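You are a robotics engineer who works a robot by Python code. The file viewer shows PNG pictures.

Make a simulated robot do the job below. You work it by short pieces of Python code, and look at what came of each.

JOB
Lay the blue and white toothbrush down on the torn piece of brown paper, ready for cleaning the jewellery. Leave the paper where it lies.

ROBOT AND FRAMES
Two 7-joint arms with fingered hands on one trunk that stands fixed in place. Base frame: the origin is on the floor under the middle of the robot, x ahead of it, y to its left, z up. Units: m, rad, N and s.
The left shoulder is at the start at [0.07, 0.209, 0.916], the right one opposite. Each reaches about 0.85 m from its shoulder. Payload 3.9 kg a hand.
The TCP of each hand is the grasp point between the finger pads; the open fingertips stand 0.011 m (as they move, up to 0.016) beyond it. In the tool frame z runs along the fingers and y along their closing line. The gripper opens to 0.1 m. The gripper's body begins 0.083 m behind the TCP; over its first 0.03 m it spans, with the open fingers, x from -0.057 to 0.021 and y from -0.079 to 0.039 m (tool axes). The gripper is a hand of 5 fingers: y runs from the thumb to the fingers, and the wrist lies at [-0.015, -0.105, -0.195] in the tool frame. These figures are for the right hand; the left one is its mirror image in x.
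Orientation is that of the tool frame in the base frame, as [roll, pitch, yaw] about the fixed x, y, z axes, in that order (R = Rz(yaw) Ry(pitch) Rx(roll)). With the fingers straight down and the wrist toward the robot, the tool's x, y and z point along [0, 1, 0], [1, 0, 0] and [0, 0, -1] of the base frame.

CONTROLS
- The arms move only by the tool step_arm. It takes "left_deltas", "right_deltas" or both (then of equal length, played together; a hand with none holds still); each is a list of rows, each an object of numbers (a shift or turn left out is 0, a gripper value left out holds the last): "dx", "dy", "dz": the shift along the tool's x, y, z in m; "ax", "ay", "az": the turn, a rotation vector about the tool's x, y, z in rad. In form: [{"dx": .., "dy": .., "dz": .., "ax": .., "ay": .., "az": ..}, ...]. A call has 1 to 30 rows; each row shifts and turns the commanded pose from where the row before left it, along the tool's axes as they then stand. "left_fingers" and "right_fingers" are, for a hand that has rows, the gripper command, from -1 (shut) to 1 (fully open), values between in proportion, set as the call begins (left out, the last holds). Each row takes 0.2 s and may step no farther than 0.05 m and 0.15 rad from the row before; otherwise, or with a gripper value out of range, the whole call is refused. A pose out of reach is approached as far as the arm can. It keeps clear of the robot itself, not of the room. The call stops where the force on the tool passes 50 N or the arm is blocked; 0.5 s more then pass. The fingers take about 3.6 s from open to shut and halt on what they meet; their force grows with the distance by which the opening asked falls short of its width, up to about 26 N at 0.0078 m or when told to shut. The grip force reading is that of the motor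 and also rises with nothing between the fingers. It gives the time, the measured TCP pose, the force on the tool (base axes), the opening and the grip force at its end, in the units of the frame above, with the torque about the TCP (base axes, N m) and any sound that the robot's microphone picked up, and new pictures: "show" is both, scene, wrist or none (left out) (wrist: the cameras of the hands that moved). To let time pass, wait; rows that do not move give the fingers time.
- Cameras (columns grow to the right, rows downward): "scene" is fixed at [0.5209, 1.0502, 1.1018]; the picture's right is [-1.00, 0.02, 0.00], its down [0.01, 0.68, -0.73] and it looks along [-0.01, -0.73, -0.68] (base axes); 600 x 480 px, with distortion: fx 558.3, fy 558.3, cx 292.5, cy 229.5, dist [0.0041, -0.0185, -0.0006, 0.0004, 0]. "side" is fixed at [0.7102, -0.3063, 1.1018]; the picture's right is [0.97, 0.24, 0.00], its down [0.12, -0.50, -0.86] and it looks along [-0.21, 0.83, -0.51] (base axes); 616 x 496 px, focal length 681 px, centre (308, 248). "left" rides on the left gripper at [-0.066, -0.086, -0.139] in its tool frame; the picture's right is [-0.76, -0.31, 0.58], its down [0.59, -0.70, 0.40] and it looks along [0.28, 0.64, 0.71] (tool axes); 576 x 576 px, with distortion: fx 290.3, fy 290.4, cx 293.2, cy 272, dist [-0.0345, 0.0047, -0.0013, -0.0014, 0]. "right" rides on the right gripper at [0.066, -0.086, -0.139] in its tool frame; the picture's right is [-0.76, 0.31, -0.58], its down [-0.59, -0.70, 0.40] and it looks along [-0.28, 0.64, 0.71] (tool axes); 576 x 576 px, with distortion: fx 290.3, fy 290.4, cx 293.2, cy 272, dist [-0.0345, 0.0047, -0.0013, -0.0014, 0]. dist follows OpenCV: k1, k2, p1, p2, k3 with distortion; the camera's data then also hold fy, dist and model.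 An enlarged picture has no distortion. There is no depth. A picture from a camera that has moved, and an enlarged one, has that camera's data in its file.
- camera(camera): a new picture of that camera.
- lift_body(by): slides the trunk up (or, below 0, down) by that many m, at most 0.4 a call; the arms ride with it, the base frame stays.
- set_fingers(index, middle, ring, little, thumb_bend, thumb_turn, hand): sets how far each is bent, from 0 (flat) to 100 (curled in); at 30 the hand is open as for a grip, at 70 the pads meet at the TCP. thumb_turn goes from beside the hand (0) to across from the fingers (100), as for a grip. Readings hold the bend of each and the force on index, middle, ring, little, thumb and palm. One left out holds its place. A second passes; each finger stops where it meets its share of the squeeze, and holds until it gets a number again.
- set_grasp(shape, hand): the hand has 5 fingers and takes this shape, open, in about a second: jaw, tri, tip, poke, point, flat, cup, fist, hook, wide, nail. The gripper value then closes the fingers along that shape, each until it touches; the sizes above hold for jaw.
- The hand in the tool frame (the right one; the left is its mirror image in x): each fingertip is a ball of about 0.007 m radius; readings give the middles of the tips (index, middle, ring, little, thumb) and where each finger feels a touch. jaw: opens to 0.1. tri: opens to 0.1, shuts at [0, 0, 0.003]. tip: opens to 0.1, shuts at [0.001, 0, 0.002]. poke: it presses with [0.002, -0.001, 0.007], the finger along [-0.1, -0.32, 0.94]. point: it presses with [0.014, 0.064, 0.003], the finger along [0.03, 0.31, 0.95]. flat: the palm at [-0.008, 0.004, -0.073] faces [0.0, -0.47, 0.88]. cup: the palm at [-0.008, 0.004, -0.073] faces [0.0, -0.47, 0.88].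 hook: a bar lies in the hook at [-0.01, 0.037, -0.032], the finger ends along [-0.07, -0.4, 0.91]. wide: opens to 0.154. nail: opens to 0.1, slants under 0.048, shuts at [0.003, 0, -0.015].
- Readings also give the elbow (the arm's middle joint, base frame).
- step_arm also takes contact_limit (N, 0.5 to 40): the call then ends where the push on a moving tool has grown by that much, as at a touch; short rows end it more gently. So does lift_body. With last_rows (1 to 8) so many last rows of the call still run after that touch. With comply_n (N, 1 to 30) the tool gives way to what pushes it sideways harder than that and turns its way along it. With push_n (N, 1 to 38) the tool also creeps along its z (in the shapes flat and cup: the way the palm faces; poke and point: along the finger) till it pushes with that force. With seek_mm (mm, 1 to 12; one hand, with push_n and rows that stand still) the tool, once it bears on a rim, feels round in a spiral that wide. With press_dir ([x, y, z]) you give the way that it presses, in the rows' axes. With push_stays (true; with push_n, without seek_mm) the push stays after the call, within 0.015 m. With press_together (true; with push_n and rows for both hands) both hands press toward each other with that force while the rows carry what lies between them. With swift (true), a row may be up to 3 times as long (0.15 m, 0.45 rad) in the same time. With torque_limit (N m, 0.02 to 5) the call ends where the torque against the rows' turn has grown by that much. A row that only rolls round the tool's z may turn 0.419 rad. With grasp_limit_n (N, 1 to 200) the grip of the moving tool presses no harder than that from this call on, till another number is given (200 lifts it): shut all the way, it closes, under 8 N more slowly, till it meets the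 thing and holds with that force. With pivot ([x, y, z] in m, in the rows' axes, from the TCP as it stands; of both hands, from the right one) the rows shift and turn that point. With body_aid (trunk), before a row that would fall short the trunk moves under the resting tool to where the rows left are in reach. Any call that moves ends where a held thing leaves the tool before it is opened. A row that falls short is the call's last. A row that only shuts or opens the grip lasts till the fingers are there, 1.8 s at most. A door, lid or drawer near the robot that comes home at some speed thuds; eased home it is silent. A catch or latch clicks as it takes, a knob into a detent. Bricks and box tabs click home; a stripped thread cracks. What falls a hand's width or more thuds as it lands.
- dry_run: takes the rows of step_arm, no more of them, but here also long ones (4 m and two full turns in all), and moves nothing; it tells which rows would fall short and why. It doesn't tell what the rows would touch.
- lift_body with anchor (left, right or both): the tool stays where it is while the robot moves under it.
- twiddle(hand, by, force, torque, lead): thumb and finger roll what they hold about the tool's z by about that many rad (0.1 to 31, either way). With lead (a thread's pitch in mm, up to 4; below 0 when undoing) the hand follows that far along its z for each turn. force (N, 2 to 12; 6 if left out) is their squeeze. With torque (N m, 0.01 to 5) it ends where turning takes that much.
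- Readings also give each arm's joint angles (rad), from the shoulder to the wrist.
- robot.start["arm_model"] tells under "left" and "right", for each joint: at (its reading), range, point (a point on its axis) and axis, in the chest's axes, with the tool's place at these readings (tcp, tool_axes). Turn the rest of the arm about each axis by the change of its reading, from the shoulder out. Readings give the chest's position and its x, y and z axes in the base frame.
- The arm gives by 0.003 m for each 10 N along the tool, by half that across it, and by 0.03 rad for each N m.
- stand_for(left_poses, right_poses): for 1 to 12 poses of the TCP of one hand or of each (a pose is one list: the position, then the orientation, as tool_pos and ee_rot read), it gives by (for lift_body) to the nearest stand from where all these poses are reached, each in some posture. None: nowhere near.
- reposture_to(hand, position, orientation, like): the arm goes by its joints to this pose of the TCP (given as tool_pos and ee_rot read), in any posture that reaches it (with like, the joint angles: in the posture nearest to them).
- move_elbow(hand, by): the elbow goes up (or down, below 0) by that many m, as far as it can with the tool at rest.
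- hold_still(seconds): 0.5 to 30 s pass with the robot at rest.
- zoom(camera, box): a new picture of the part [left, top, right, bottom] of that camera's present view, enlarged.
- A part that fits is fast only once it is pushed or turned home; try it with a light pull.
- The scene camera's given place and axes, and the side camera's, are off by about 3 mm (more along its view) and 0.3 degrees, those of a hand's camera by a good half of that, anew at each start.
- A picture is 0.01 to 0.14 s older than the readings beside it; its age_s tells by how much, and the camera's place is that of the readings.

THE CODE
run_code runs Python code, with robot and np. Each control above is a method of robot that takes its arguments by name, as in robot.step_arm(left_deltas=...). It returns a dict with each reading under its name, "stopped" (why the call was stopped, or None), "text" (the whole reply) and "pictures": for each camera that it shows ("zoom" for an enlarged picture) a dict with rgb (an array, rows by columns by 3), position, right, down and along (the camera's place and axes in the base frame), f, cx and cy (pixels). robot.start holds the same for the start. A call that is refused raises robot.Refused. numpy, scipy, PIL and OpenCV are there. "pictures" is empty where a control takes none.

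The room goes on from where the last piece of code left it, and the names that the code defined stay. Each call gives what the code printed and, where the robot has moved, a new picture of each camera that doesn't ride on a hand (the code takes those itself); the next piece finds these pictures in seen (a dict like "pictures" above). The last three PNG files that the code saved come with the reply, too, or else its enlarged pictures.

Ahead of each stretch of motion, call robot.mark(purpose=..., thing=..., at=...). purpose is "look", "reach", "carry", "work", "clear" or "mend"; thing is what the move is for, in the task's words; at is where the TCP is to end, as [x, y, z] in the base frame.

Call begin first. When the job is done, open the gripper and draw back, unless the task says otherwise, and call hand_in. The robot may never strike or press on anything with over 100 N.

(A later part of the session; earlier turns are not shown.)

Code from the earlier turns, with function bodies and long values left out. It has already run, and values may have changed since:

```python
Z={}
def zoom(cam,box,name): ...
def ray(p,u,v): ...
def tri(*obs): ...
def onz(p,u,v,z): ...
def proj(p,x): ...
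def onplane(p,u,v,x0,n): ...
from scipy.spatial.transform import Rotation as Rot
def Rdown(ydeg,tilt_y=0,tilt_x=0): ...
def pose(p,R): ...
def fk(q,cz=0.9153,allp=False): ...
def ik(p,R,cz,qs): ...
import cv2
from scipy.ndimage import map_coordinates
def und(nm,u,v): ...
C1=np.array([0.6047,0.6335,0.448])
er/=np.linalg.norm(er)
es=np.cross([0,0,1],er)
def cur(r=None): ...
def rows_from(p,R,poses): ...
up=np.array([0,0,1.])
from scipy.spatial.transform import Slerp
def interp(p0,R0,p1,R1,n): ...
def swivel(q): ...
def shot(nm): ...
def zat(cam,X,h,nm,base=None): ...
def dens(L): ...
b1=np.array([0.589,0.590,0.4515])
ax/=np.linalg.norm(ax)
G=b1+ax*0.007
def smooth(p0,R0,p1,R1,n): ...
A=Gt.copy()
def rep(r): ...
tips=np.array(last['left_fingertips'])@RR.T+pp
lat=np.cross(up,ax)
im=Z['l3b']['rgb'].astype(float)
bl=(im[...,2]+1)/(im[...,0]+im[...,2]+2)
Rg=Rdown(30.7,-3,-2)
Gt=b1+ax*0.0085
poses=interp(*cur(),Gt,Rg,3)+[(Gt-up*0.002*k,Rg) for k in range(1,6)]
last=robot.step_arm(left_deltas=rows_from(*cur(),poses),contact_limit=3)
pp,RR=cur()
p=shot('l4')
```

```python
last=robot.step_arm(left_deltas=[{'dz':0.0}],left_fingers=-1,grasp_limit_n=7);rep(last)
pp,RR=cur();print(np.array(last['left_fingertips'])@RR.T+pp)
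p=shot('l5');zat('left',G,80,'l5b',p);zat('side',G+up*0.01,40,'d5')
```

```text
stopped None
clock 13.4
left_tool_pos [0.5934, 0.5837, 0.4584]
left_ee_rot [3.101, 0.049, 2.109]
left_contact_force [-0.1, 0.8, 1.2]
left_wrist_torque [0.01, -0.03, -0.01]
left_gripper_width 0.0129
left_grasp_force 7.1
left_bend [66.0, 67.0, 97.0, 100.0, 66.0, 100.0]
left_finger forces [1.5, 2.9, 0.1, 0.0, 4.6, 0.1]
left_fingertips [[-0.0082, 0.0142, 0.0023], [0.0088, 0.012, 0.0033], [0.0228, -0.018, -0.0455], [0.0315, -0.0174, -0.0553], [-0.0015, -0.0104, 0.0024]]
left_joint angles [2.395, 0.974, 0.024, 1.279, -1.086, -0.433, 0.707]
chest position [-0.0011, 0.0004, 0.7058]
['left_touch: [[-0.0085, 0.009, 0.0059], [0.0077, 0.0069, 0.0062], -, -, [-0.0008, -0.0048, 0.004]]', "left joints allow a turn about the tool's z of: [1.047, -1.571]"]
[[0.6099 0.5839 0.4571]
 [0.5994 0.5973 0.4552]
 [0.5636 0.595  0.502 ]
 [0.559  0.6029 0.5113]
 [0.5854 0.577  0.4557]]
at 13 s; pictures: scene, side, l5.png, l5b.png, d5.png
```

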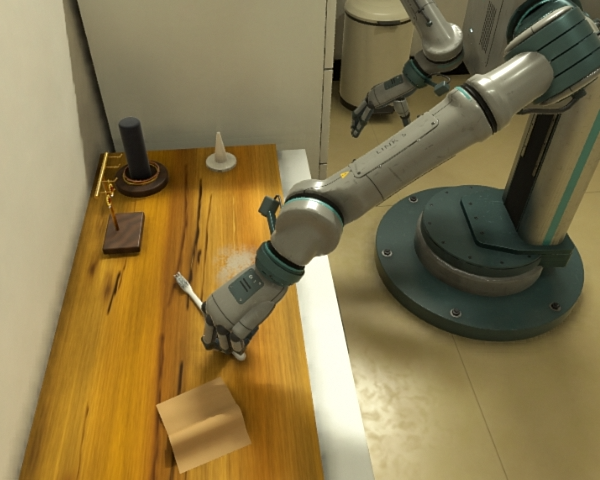

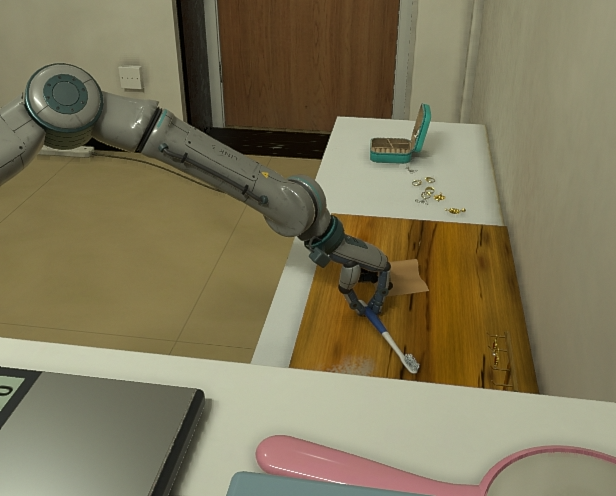

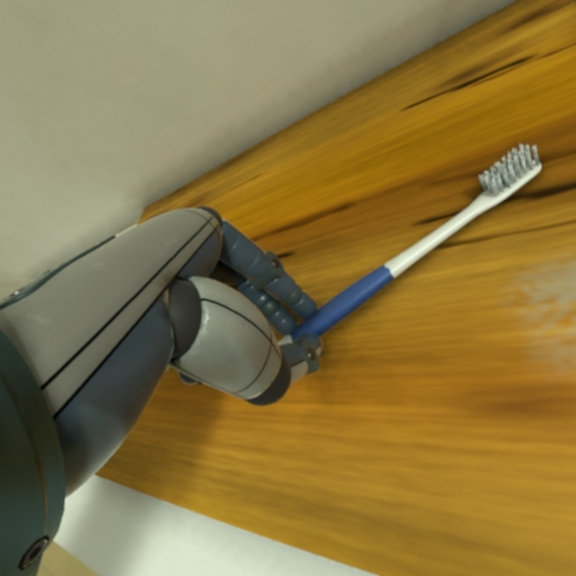

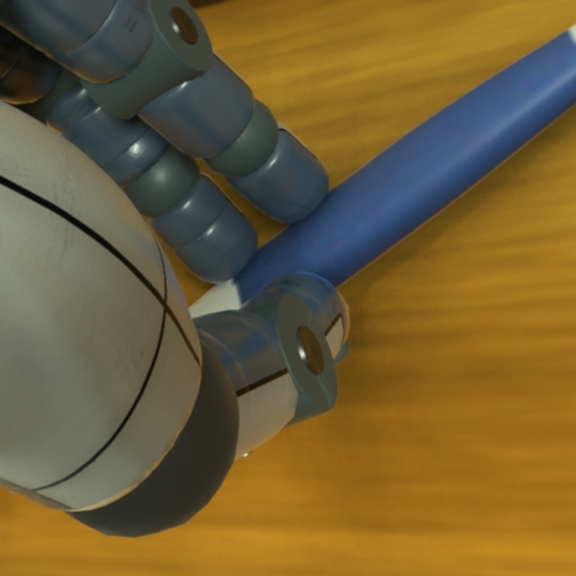

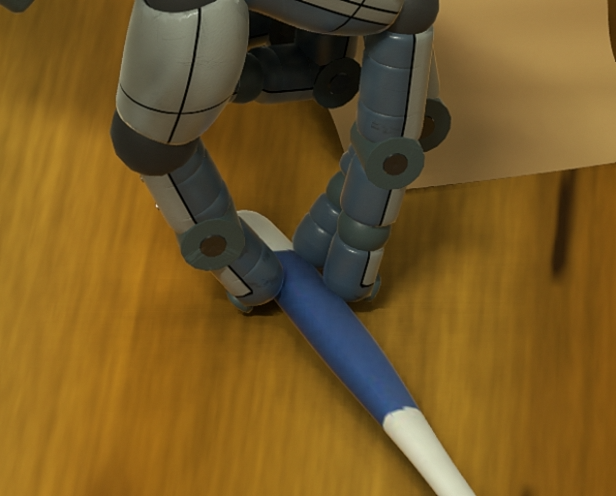

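```python
robot.mark(purpose='carry',thing='blue and white toothbrush',at=[0.567,0.667,0.464])
pp,RR=cur()
last=robot.step_arm(left_deltas=rows_from(pp,RR,[(pp+up*h,RR) for h in [0.002,0.005,0.009,0.013,0.016]]));rep(last)
p=shot('l6');zat('side',G+ax*0.06+up*0.015,55,'d6');zat('scene',G+ax*0.06+up*0.015,60,'s6');
```

```text
stopped stopped in row 5 (left hand): the held thing left the tool; the commanded pose is now the measured one
clock 14.7
left_tool_pos [0.5948, 0.5825, 0.4726]
left_ee_rot [3.102, 0.048, 2.109]
left_contact_force [-0.1, -0.2, 0.3]
left_wrist_torque [0.01, -0.03, 0.0]
left_gripper_width 0.0013
left_grasp_force 0.0
left_bend [67.0, 70.0, 95.0, 97.0, 70.0, 100.0]
left_finger forces [0.1, 0.1, 0.1, 0.0, 0.0, 0.0]
left_fingertips [[-0.0071, 0.0115, 0.003], [0.0092, 0.0061, 0.0043], [0.0238, -0.0192, -0.0434], [0.0328, -0.0174, -0.0513], [0.0005, -0.004, 0.0015]]
left_joint angles [2.44, 0.974, 0.014, 1.286, -1.065, -0.471, 0.698]
chest position [-0.0011, 0.0005, 0.7058]
["left joints allow a turn about the tool's z of: [1.047, -1.571]", 'stopped in row 5 (left hand): the held thing left the tool; the commanded pose is now the measured one']
at 15 s; pictures: scene, side, l6.png, d6.png, s6.png
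```

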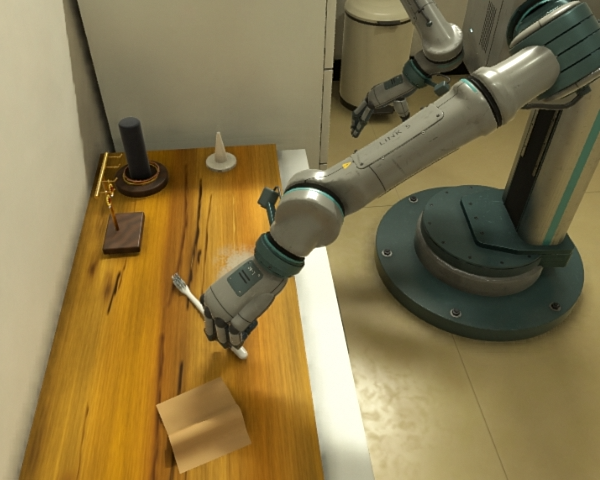

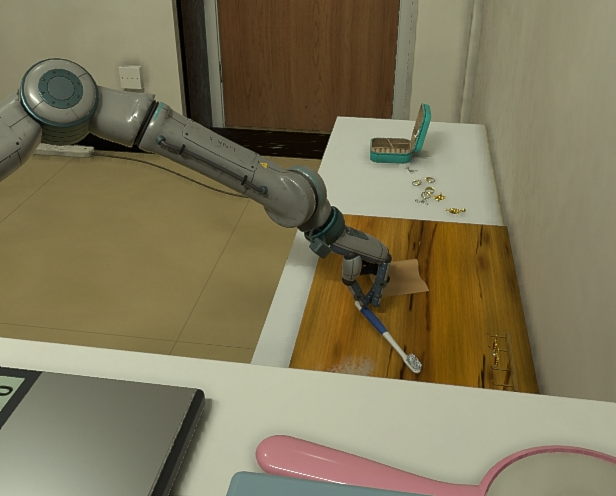

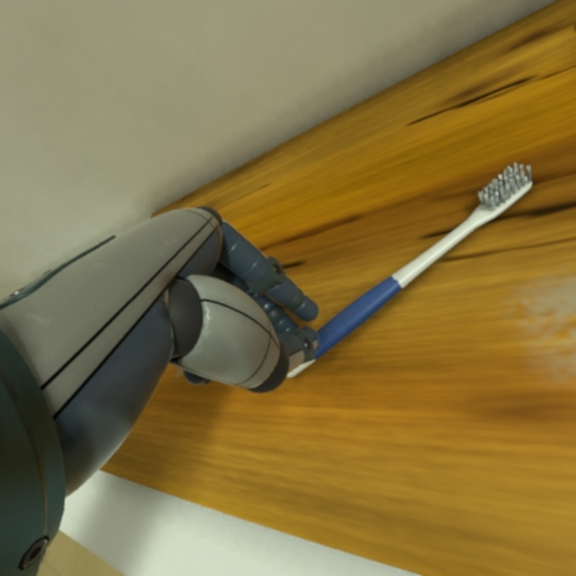

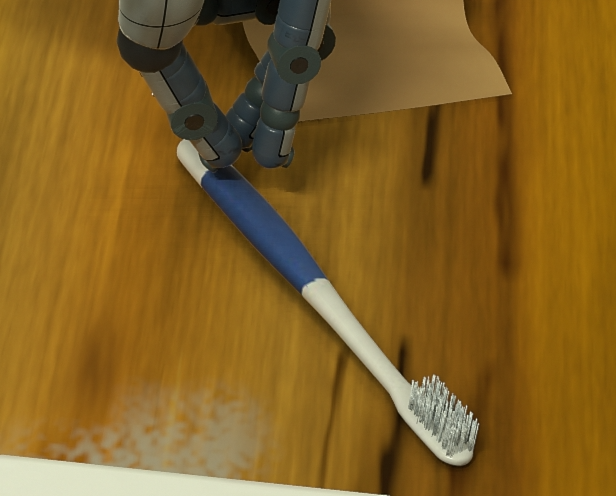

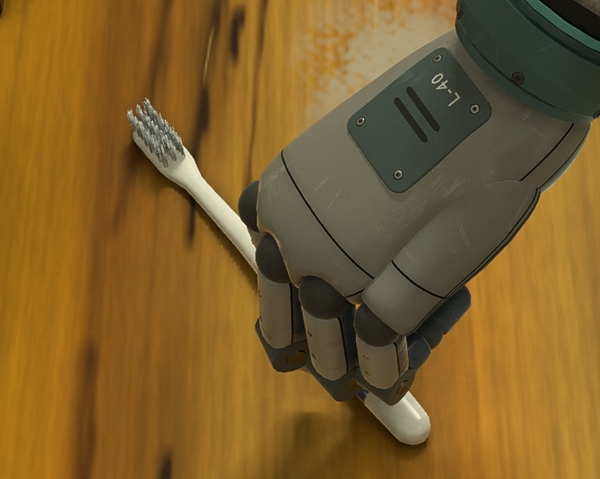

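```python
def bluefit(nm,z):
    p=Z[nm];im=p['rgb'].astype(float);m=(im[...,2]>1.55*im[...,0])&(im[...,2]>1.3*im[...,1])&(im[...,2]>50)
    n,lab,st,_=cv2.connectedComponentsWithStats(m.astype(np.uint8));k=1+np.argmax(st[1:,4]);v,u=np.nonzero(lab==k)
    X=np.array([onz(p,a,b,z) for a,b in zip(u[::5],v[::5])]);c=X.mean(0);d=np.linalg.svd(X-c,full_matrices=False)[2][0];d*=np.sign(d[0]);t=(X-c)@d
    return c+d*np.percentile(t,0.5),c+d*np.percentile(t,99.5),np.degrees(np.arctan2(d[1],d[0]))
zat('left',G+ax*0.03,80,'l6b',Z['l6']);print(bluefit('l6b',0.4515),bluefit('l3b',0.4515));print(bluefit('d6',0.4515),bluefit('dh',0.4515))
robot.mark(purpose='mend',thing='blue and white toothbrush',at=[0.598,0.576,0.445])
last=robot.set_grasp(shape='nail',hand='left');rep(last)
p=shot('l7');zat('left',G+ax*0.02,90,'l7b',p);print(bluefit('l7b',0.4515));zat('side',G+up*0.03,55,'d7');
```

```text
(array([0.5872, 0.5833, 0.4515]), array([0.629 , 0.5324, 0.4515]), np.float64(-50.59347484302015)) (array([0.5879, 0.5918, 0.4515]), array([0.6232, 0.5322, 0.4515]), np.float64(-59.31970406690573))
(array([0.5807, 0.5894, 0.4515]), array([0.6238, 0.5357, 0.4515]), np.float64(-51.21167120641997)) (array([0.5823, 0.5938, 0.4515]), array([0.6185, 0.533 , 0.4515]), np.float64(-59.20964768406002))
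stopped None
clock 15.8
left_tool_pos [0.5949, 0.5824, 0.4725]
left_ee_rot [3.102, 0.049, 2.109]
left_contact_force [-1.0, 0.9, -0.7]
left_wrist_torque [0.02, 0.02, 0.02]
left_gripper_width 0.0961
left_grasp_force 0.2
left_bend [34.0, 89.0, 93.0, 96.0, 30.0, 100.0]
left_finger forces [0.0, 0.0, 0.0, 0.0, 0.1, 0.2]
left_fingertips [[-0.0027, 0.0526, 0.0004], [0.0086, -0.0122, -0.0292], [0.0241, -0.0174, -0.04], [0.0341, -0.0159, -0.0478], [-0.0002, -0.0552, 0.0038]]
left_joint angles [2.44, 0.976, 0.016, 1.286, -1.065, -0.471, 0.698]
chest position [-0.001, 0.0005, 0.7058]
[]
(array([0.5862, 0.5864, 0.4515]), array([0.6286, 0.5322, 0.4515]), np.float64(-52.010993315049305))
at 16 s; pictures: scene, side, l7.png, l7b.png, d7.png
```

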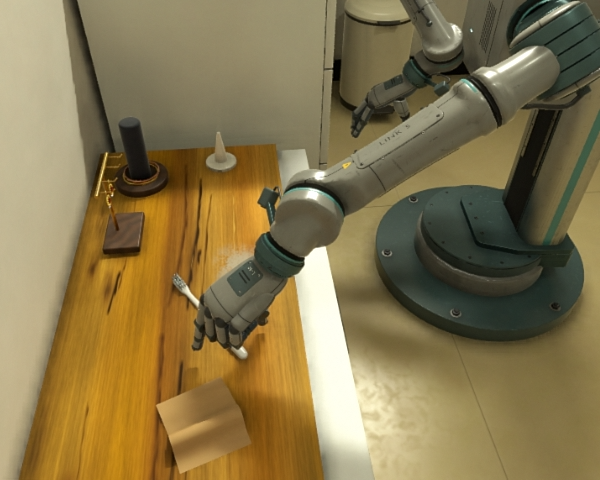

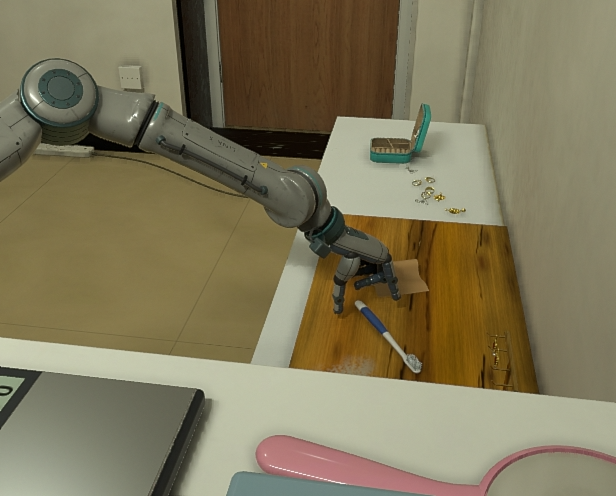

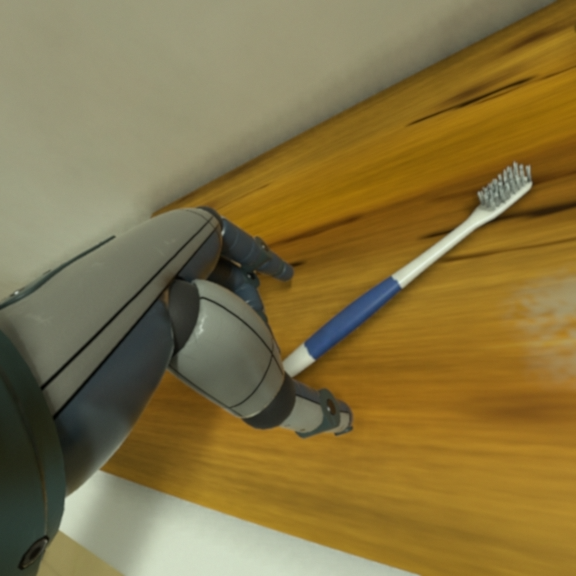

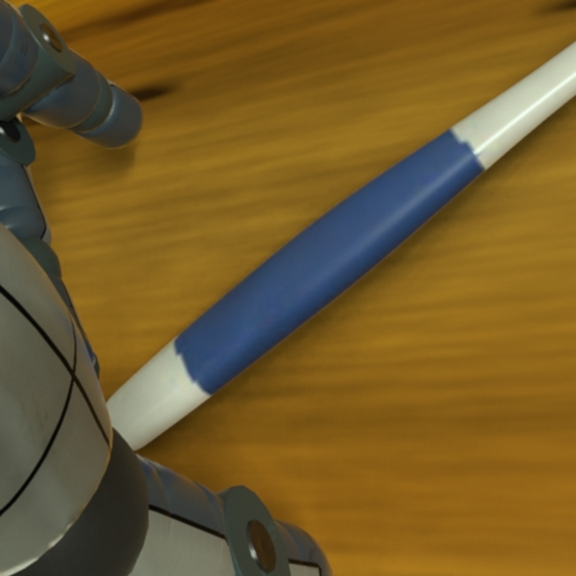

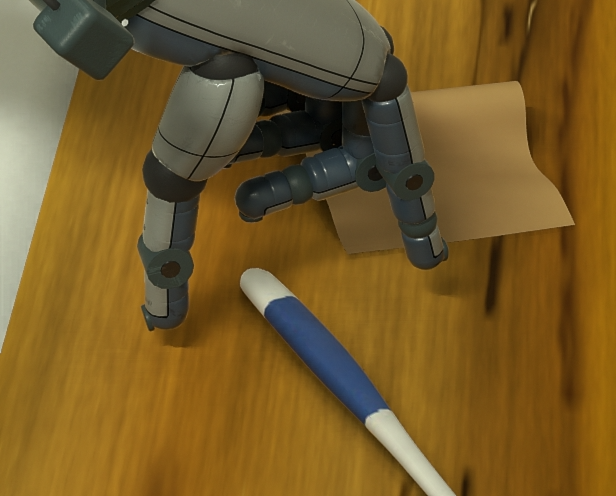

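```python
b1=np.array([0.587,0.5853,0.4515]);ax=np.array([np.cos(np.radians(-52)),np.sin(np.radians(-52)),0]);lat=np.cross(up,ax)
G=b1+ax*0.016;Rg=Rdown(38,-5,0)
A=G-Rg@[-0.002,0,-0.013];A[2]=0.465
last=robot.step_arm(left_deltas=rows_from(*cur(),smooth(*cur(),A,Rg,13)),left_fingers=-0.48);rep(last)
pp,RR=cur();tips=np.array(last['left_fingertips'])@RR.T+pp;print(tips,(tips-b1)@lat,(tips-b1)@ax)
p=shot('l8');zat('left',G+up*0.01,80,'l8b',p);zat('side',G+up*0.02,40,'d8');
```

```text
stopped None
clock 18.6
left_tool_pos [0.5949, 0.5747, 0.4648]
left_ee_rot [3.141, 0.083, 2.231]
left_contact_force [0.6, 0.3, -0.3]
left_wrist_torque [0.0, 0.0, 0.0]
left_gripper_width 0.0256
left_grasp_force 0.0
left_bend [71.0, 92.0, 94.0, 96.0, 48.0, 100.0]
left_finger forces [0.0, 0.1, 0.0, 0.1, 0.0, 0.1]
left_fingertips [[-0.0028, 0.0199, -0.0146], [0.0082, -0.0115, -0.0332], [0.0244, -0.0174, -0.0409], [0.0335, -0.0162, -0.0491], [-0.0022, -0.0212, -0.0146]]
left_joint angles [2.402, 0.892, -0.028, 1.288, -1.019, -0.473, 0.866]
chest position [-0.001, 0.0005, 0.7057]
["left joints allow a turn about the tool's z of: [1.222, -1.396]"]
[[0.6116 0.5857 0.4796]
 [0.5791 0.5763 0.4972]
 [0.5641 0.5859 0.5035]
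 [0.5591 0.5943 0.5109]
 [0.5788 0.5609 0.4795]] [ 0.0196 -0.0118 -0.0176 -0.0164 -0.0215] [ 0.0149  0.0023 -0.0145 -0.0243  0.0141]
at 19 s; pictures: scene, side, l8.png, l8b.png, d8.png
```

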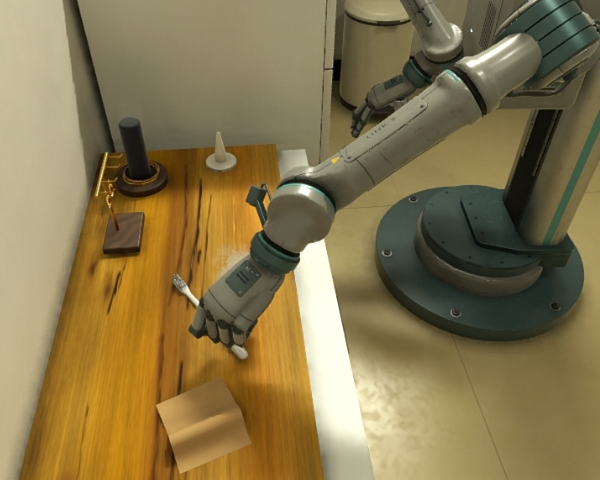

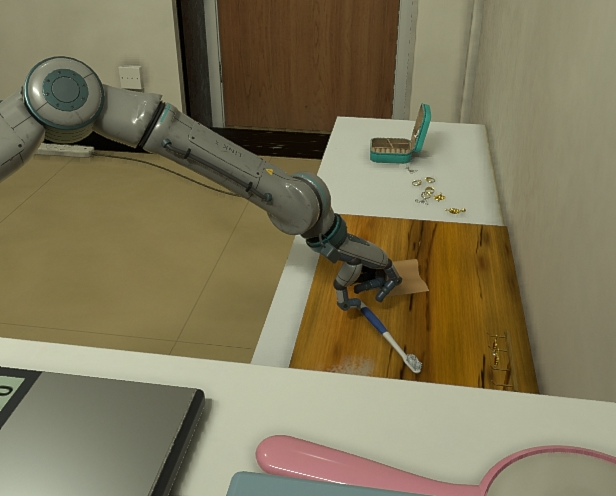

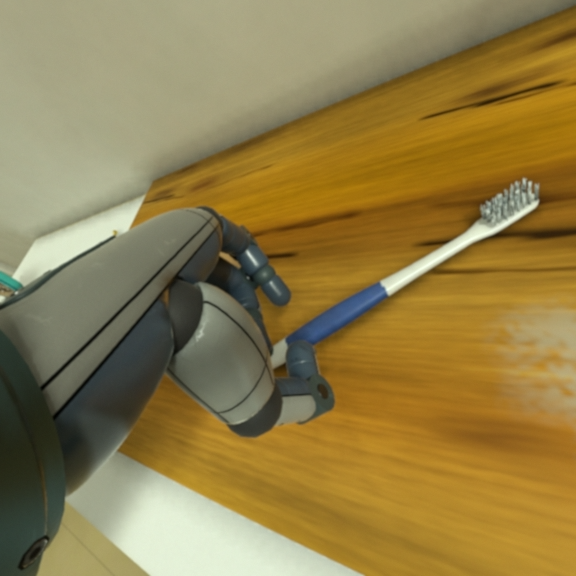

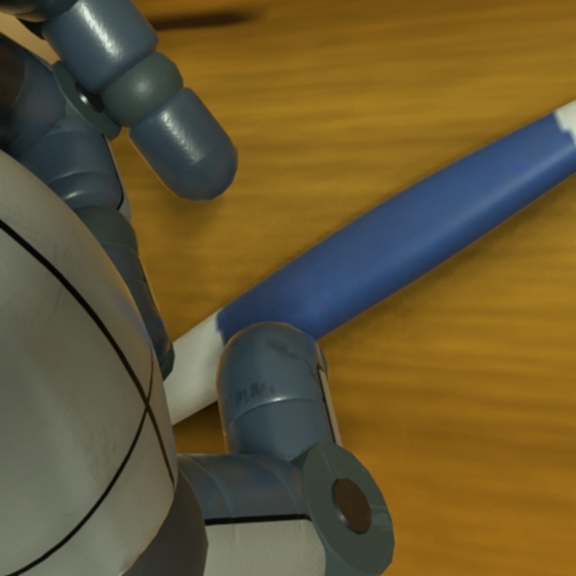

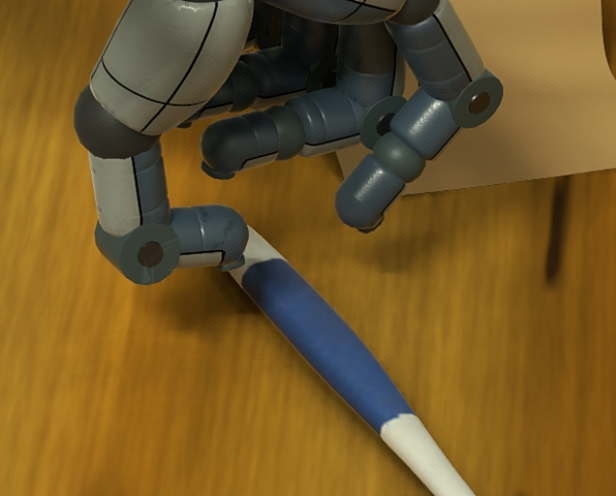

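```python
pp,RR=cur()
A=pp+lat*0.0005+ax*0.001;A[2]=0.4425
last=robot.step_arm(left_deltas=rows_from(pp,RR,smooth(pp,RR,A,RR,5)),contact_limit=4);print(last['stopped'],last['left_tool_pos'])
last=robot.step_arm(left_deltas=[{'dz':0.0}]*4,push_n=3);rep(last)
pp,RR=cur();tips=np.array(last['left_fingertips'])@RR.T+pp;print(tips,(tips-b1)@lat,(tips-b1)@ax)
p=shot('l9');zat('left',G,80,'l9b',p);zat('side',G+up*0.01,40,'d9');
```

```text
None [0.5962, 0.5732, 0.4446]
stopped None
clock 21.3
left_tool_pos [0.5963, 0.5719, 0.4389]
left_ee_rot [3.141, 0.083, 2.231]
left_contact_force [-0.4, 0.6, 1.6]
left_wrist_torque [-0.01, 0.0, 0.0]
left_gripper_width 0.0256
left_grasp_force 0.0
left_bend [71.0, 92.0, 94.0, 96.0, 48.0, 100.0]
left_finger forces [0.5, 0.1, 0.0, 0.0, 0.1, 0.1]
left_fingertips [[-0.0028, 0.0199, -0.0146], [0.0082, -0.0115, -0.0332], [0.0244, -0.0174, -0.0409], [0.0335, -0.0162, -0.0491], [-0.0022, -0.0212, -0.0146]]
left_joint angles [2.316, 0.874, -0.019, 1.269, -1.03, -0.403, 0.878]
chest position [-0.001, 0.0005, 0.7058]
['left_touch: [[-0.0062, 0.0196, -0.0046], -, -, -, -]', "left joints allow a turn about the tool's z of: [1.047, -1.396]"]
[[0.613  0.5829 0.4537]
 [0.5805 0.5735 0.4713]
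 [0.5655 0.5831 0.4776]
 [0.5605 0.5915 0.485 ]
 [0.5802 0.5581 0.4536]] [ 0.019  -0.0124 -0.0183 -0.017  -0.0221] [ 0.0179  0.0053 -0.0115 -0.0212  0.0172]
at 21 s; pictures: scene, side, l9.png, l9b.png, d9.png
```

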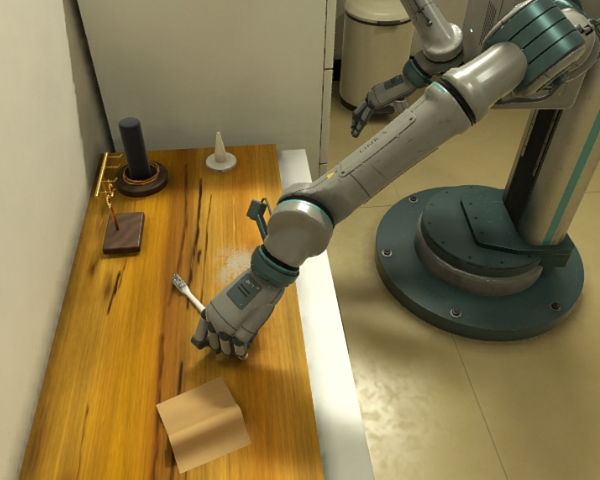

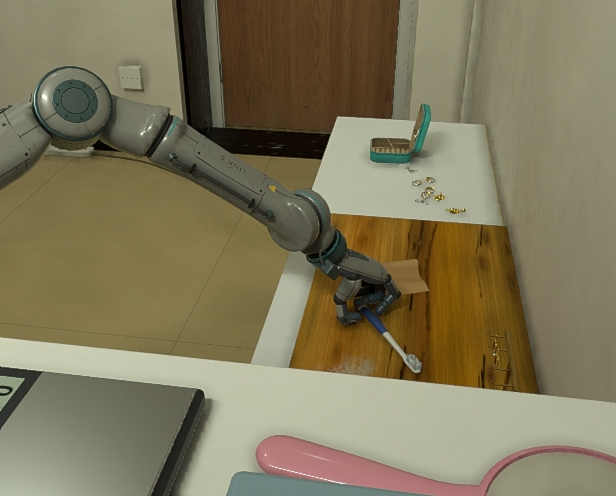

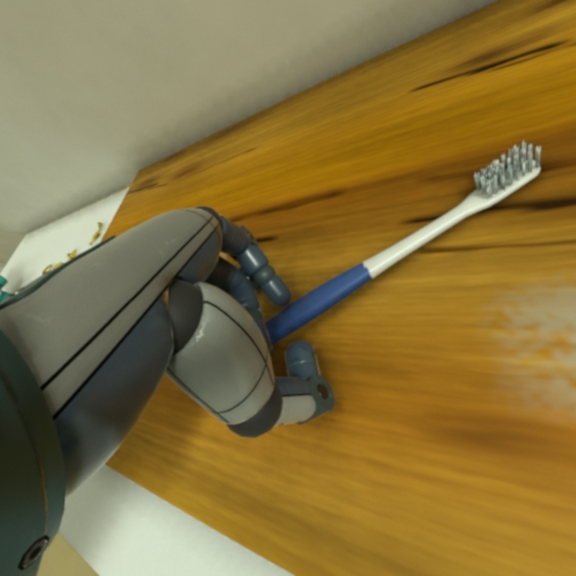

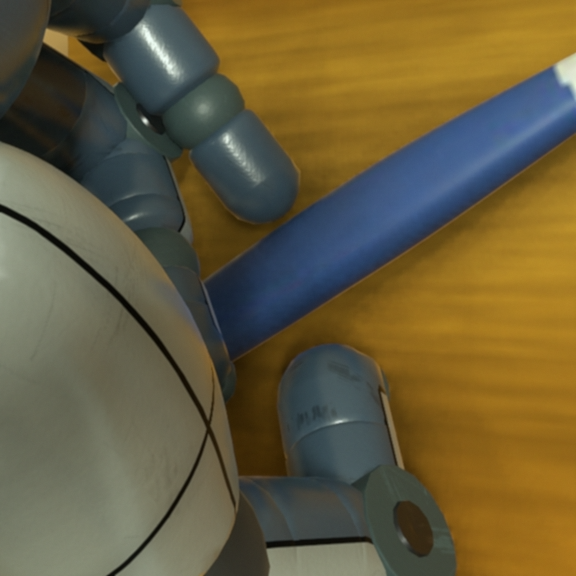

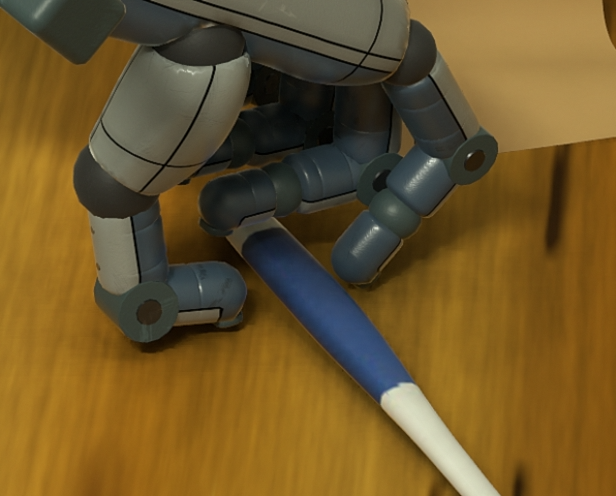

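```python
last=robot.step_arm(left_deltas=[{'dz':0.0}]*2,left_fingers=-1,grasp_limit_n=7,push_n=3);rep(last)
pp,RR=cur();tips=np.array(last['left_fingertips'])@RR.T+pp;print(tips,(tips-b1)@lat,(tips-b1)@ax)
p=shot('l10');zat('left',G,80,'l10b',p);zat('side',G+up*0.01,40,'d10');
```

```text
stopped None
clock 23.6
left_tool_pos [0.5961, 0.5714, 0.439]
left_ee_rot [3.14, 0.083, 2.231]
left_contact_force [-1.8, 1.2, 2.2]
left_wrist_torque [-0.04, 0.01, 0.01]
left_gripper_width 0.0076
left_grasp_force 6.6
left_bend [76.0, 100.0, 100.0, 100.0, 47.0, 100.0]
left_finger forces [8.2, 0.1, 0.1, 0.0, 8.9, 0.0]
left_fingertips [[-0.0041, 0.0099, -0.0162], [0.0089, -0.0169, -0.0474], [0.0232, -0.02, -0.0519], [0.0319, -0.0185, -0.0613], [-0.0027, -0.0127, -0.0154]]
left_joint angles [2.318, 0.873, -0.023, 1.272, -1.03, -0.4, 0.878]
chest position [-0.0012, 0.0003, 0.7057]
['left_touch: [[-0.0039, 0.0055, -0.0141], -, -, -, [-0.001, -0.0068, -0.0096]]', "left joints allow a turn about the tool's z of: [1.047, -1.396]"]
[[0.6056 0.5753 0.4555]
 [0.5748 0.5711 0.4855]
 [0.5634 0.5807 0.4888]
 [0.5588 0.5891 0.4974]
 [0.5869 0.5625 0.4546]] [ 0.0085 -0.0183 -0.0214 -0.0199 -0.0141] [ 0.0193  0.0037 -0.0109 -0.0204  0.0179]
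at 24 s; pictures: scene, side, l10.png, l10b.png, d10.png
```

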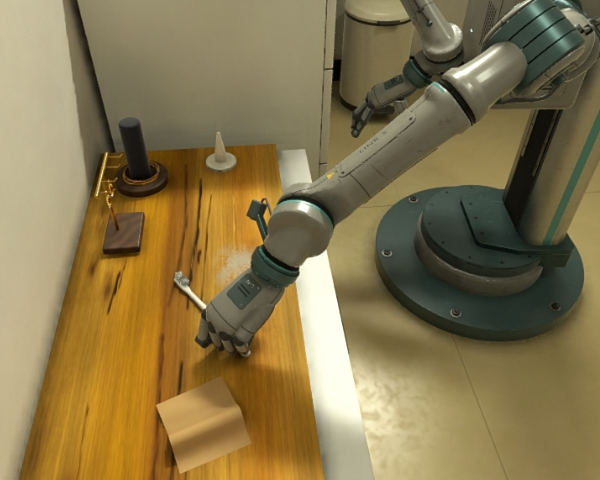

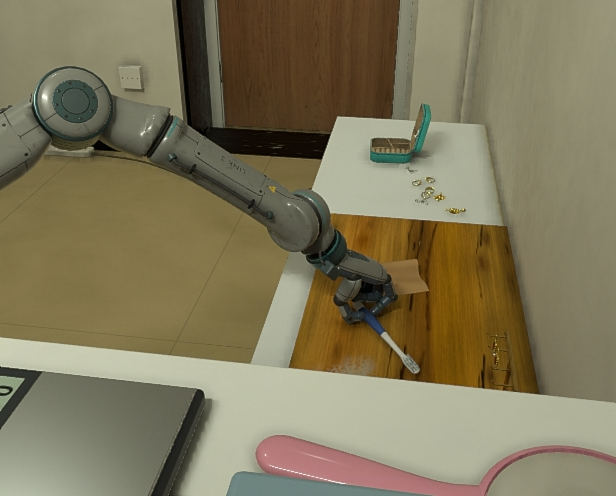

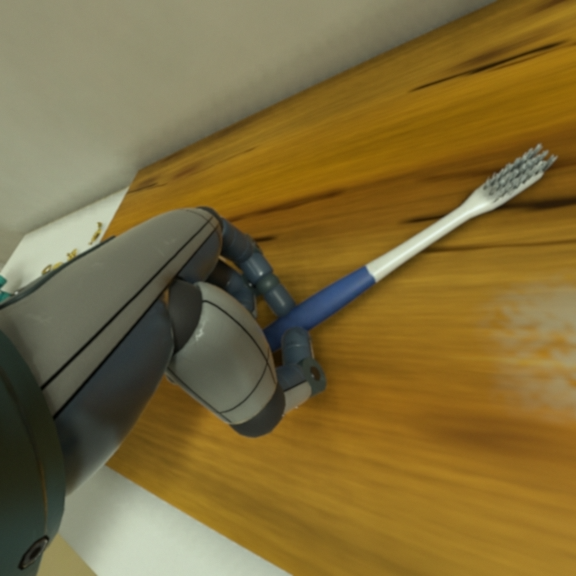

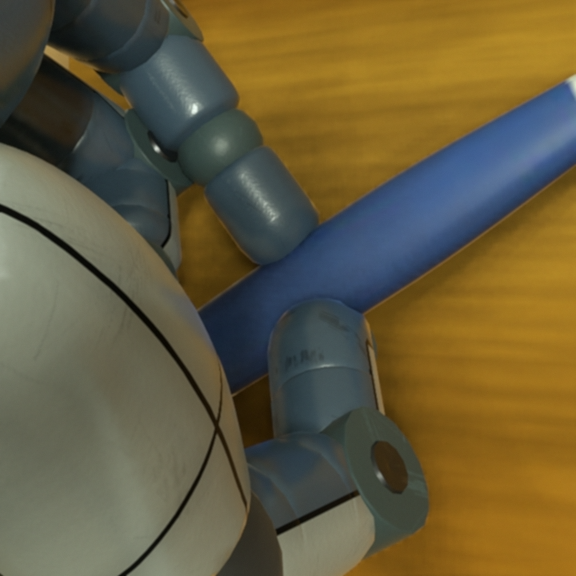

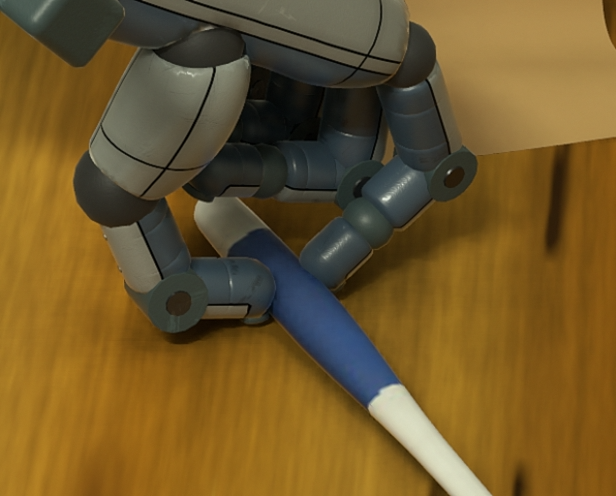

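```python
robot.mark(purpose='carry',thing='blue and white toothbrush',at=[0.567,0.667,0.446])
pp,RR=cur();Pg,Rgr=pp.copy(),RR.copy()
last=robot.step_arm(left_deltas=rows_from(pp,RR,[(pp+up*h,RR) for h in [0.004,0.011,0.018,0.024]]));rep(last)
p=shot('l11');zat('side',G+ax*0.05+up*0.02,55,'d11');zat('scene',G+ax*0.05+up*0.02,60,'s11');
```

```text
stopped None
clock 24.8
left_tool_pos [0.5967, 0.5712, 0.461]
left_ee_rot [3.14, 0.083, 2.231]
left_contact_force [0.3, 1.0, 0.0]
left_wrist_torque [0.01, 0.02, 0.01]
left_gripper_width 0.0072
left_grasp_force 7.1
left_bend [76.0, 100.0, 100.0, 100.0, 47.0, 100.0]
left_finger forces [6.8, 0.0, 0.0, 0.1, 6.8, 0.0]
left_fingertips [[-0.0041, 0.0099, -0.0162], [0.008, -0.0147, -0.0496], [0.0227, -0.0189, -0.0541], [0.0323, -0.017, -0.0621], [-0.0027, -0.0127, -0.0154]]
left_joint angles [2.393, 0.871, -0.044, 1.295, -1.007, -0.45, 0.869]
chest position [-0.001, 0.0005, 0.7058]
['left_touch: [[-0.0042, 0.0061, -0.014], -, -, -, [-0.0026, -0.0072, -0.0096]]', "left joints allow a turn about the tool's z of: [1.222, -1.396]"]
at 25 s; pictures: scene, side, l11.png, d11.png, s11.png
```

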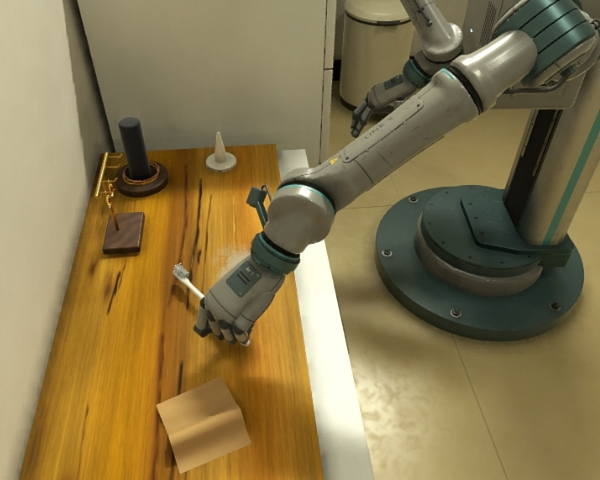

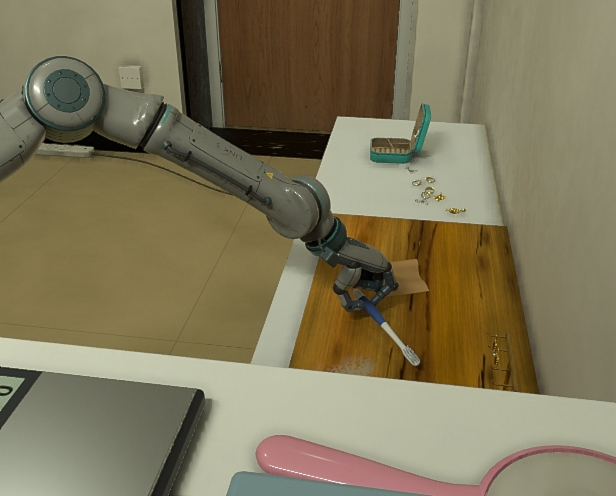

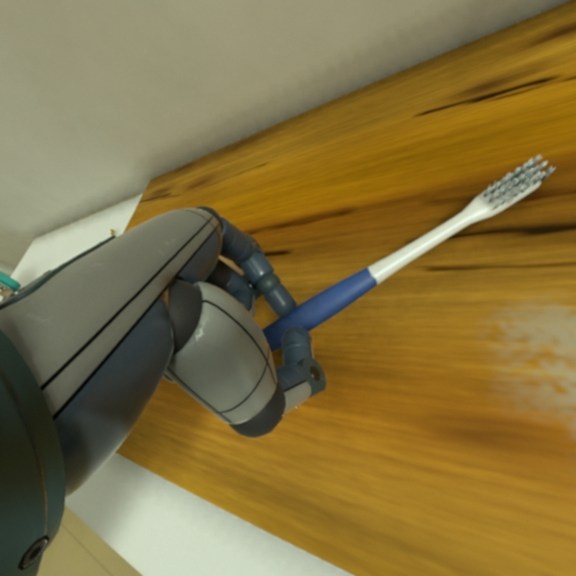

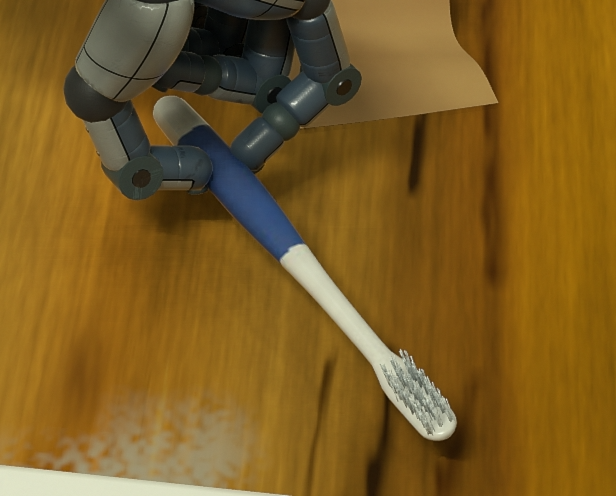

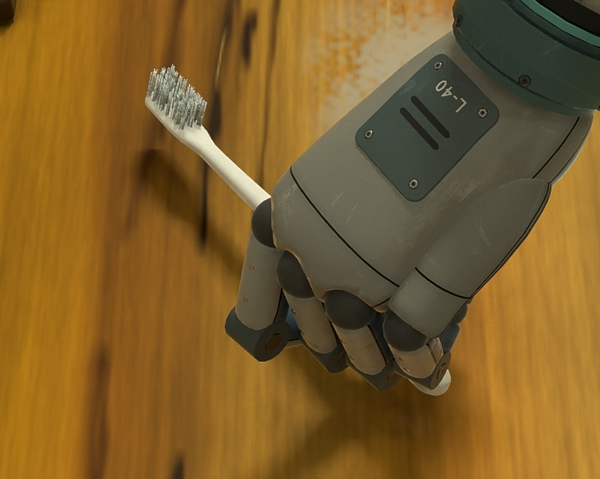

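```python
hd,_=tri(('s11',154,102),('d11',440,428));bt,_=tri(('s11',438,383),('d11',169,110));print(hd,bt,np.linalg.norm(hd-bt))
pp,RR=cur();d=(hd-bt)/np.linalg.norm(hd-bt);print('az',np.degrees(np.arctan2(d[1],d[0])),'pitch',np.degrees(np.arcsin(d[2])))
zat('left',G+ax*0.02+up*0.02,90,'l11b',Z['l11']);print(bluefit('l11b',0.473))
d_t=RR.T@d;pin_t=np.array([-0.0034,-0.0005,-0.012]);pin=pp+RR@pin_t;print('pinch',pin,'from butt ball centre',(pin-bt)@d)
def placepose(az,ty,tx,smid,back,zp):
    bd=np.array([np.cos(np.radians(az)),np.sin(np.radians(az)),0]);R=Rdown(az+90,ty,tx);dd=R@d_t
    R=Rot.from_rotvec(up*(np.radians(az)-np.arctan2(dd[1],dd[0]))).as_matrix()@R
    X=C1+er*0.0446+es*smid-bd*back;X[2]=zp
    return X-R@pin_t,R
for az,ty,tx in [(25,-5,0),(22,-5,0),(20,-5,0),(20,-6,0),(17,-5,0),(17,-5,3),(14,-5,0)]:
    T,R=placepose(az,ty,tx,0.038,0.057,0.456);w=T+R@[0.015,-0.1052,-0.195]
    r=robot.dry_run(left_deltas=rows_from(pp,RR,[(T+up*0.035,R),(T,R)]))
    print(az,ty,tx,T,round(np.linalg.norm(w-[0.069,0.2092,0.7058]),4),r['text'].split('\n')[0])
```

```text
[0.6856 0.4594 0.4661] [0.571  0.5987 0.475 ] 0.18065120138885404
az -50.57452631289642 pitch -2.8281638611935134
(array([0.5882, 0.5838, 0.473 ]), array([0.6275, 0.5288, 0.473 ]), np.float64(-54.43881192977779))
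pinch [0.5978 0.569  0.4732] from butt ball centre 0.040019042670996034
25 -5 0 [0.5735 0.6629 0.4437] 0.6251 every row is in reach
22 -5 0 [0.5723 0.6658 0.4437] 0.6206 every row is in reach
20 -5 0 [0.5715 0.6677 0.4437] 0.6179 every row is in reach
20 -6 0 [0.5717 0.6678 0.4437] 0.615 every row is in reach
17 -5 0 [0.5706 0.6707 0.4437] 0.6141 every row is in reach
17 -5 3 [0.5708 0.6701 0.4437] 0.617 every row is in reach
14 -5 0 [0.5698 0.6737 0.4437] 0.6107 every row is in reach
at 25 s; pictures: scene, side, l11b.png
```

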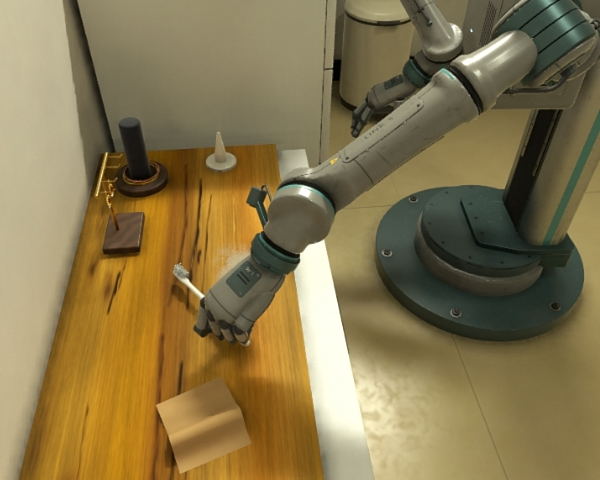

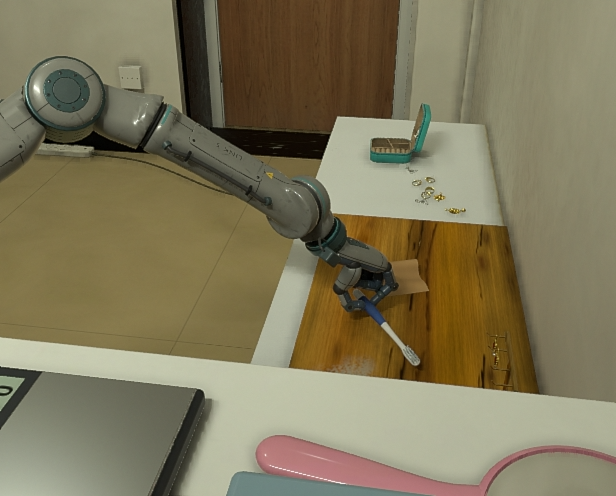

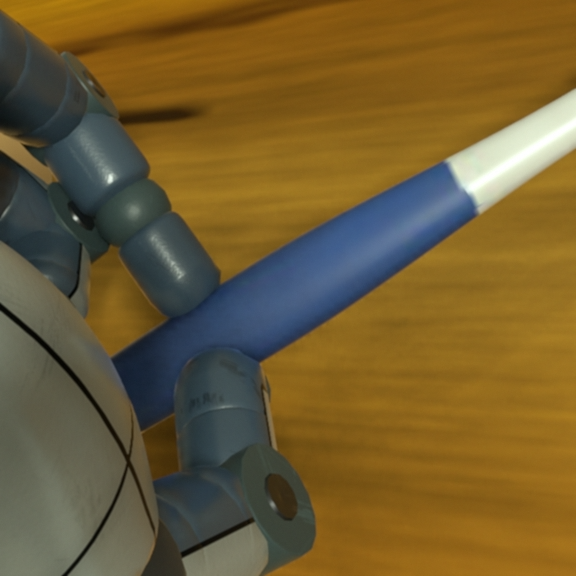

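```python
d=np.array([np.cos(np.radians(-51.3)),np.sin(np.radians(-51.3)),-np.tan(np.radians(2.8))]);d_t=RR.T@(d/np.linalg.norm(d))
T,Rp=placepose(21,-5.5,0,0.038,0.058,0.456)
robot.mark(purpose='carry',thing='blue and white toothbrush',at=[float(v) for v in T])
Hh=T.copy();Hh[2]=0.463;n=17
poses=[(p_+up*0.014*np.sin(np.pi*(i+1)/n),R_) for i,(p_,R_) in enumerate(smooth(pp,RR,Hh,Rp,n))]
rows=rows_from(pp,RR,poses);t=robot.dry_run(left_deltas=rows)['text'];print(t)
if t.startswith('every row'):
    last=robot.step_arm(left_deltas=rows);rep(last)
    PC=C1+er*0.0446+es*0.045+up*0.01
    p=shot('l12');zat('side',PC,60,'d12');zat('scene',PC,80,'s12');
```

```text
every row is in reach
left fingertips at the last pose, as now bent (base frame): [[0.569, 0.678, 0.479], [0.564, 0.649, 0.511], [0.551, 0.64, 0.515], [0.541, 0.639, 0.522], [0.577, 0.656, 0.478]]
stopped None
clock 28.6
left_tool_pos [0.5696, 0.6665, 0.4643]
left_ee_rot [-3.137, 0.094, -2.789]
left_contact_force [-0.2, 0.4, 0.6]
left_wrist_torque [0.0, 0.04, -0.03]
left_gripper_width 0.0068
left_grasp_force 7.3
left_bend [76.0, 100.0, 100.0, 100.0, 47.0, 100.0]
left_finger forces [7.3, 0.0, 0.0, 0.1, 7.3, 0.1]
left_fingertips [[-0.0039, 0.0108, -0.0152], [0.008, -0.0147, -0.0496], [0.0229, -0.0192, -0.0547], [0.0324, -0.0163, -0.0628], [-0.0027, -0.0127, -0.0154]]
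left_joint angles [1.852, 0.578, -0.182, 0.583, -0.318, -1.253, 1.99]
chest position [0.0005, 0.0004, 0.7071]
['left_touch: [[-0.0037, 0.0068, -0.0133], -, -, -, [-0.0021, -0.0068, -0.0086]]', "left joints allow a turn about the tool's z of: [2.094, 0.0]"]
at 29 s; pictures: scene, side, l12.png, d12.png, s12.png
```

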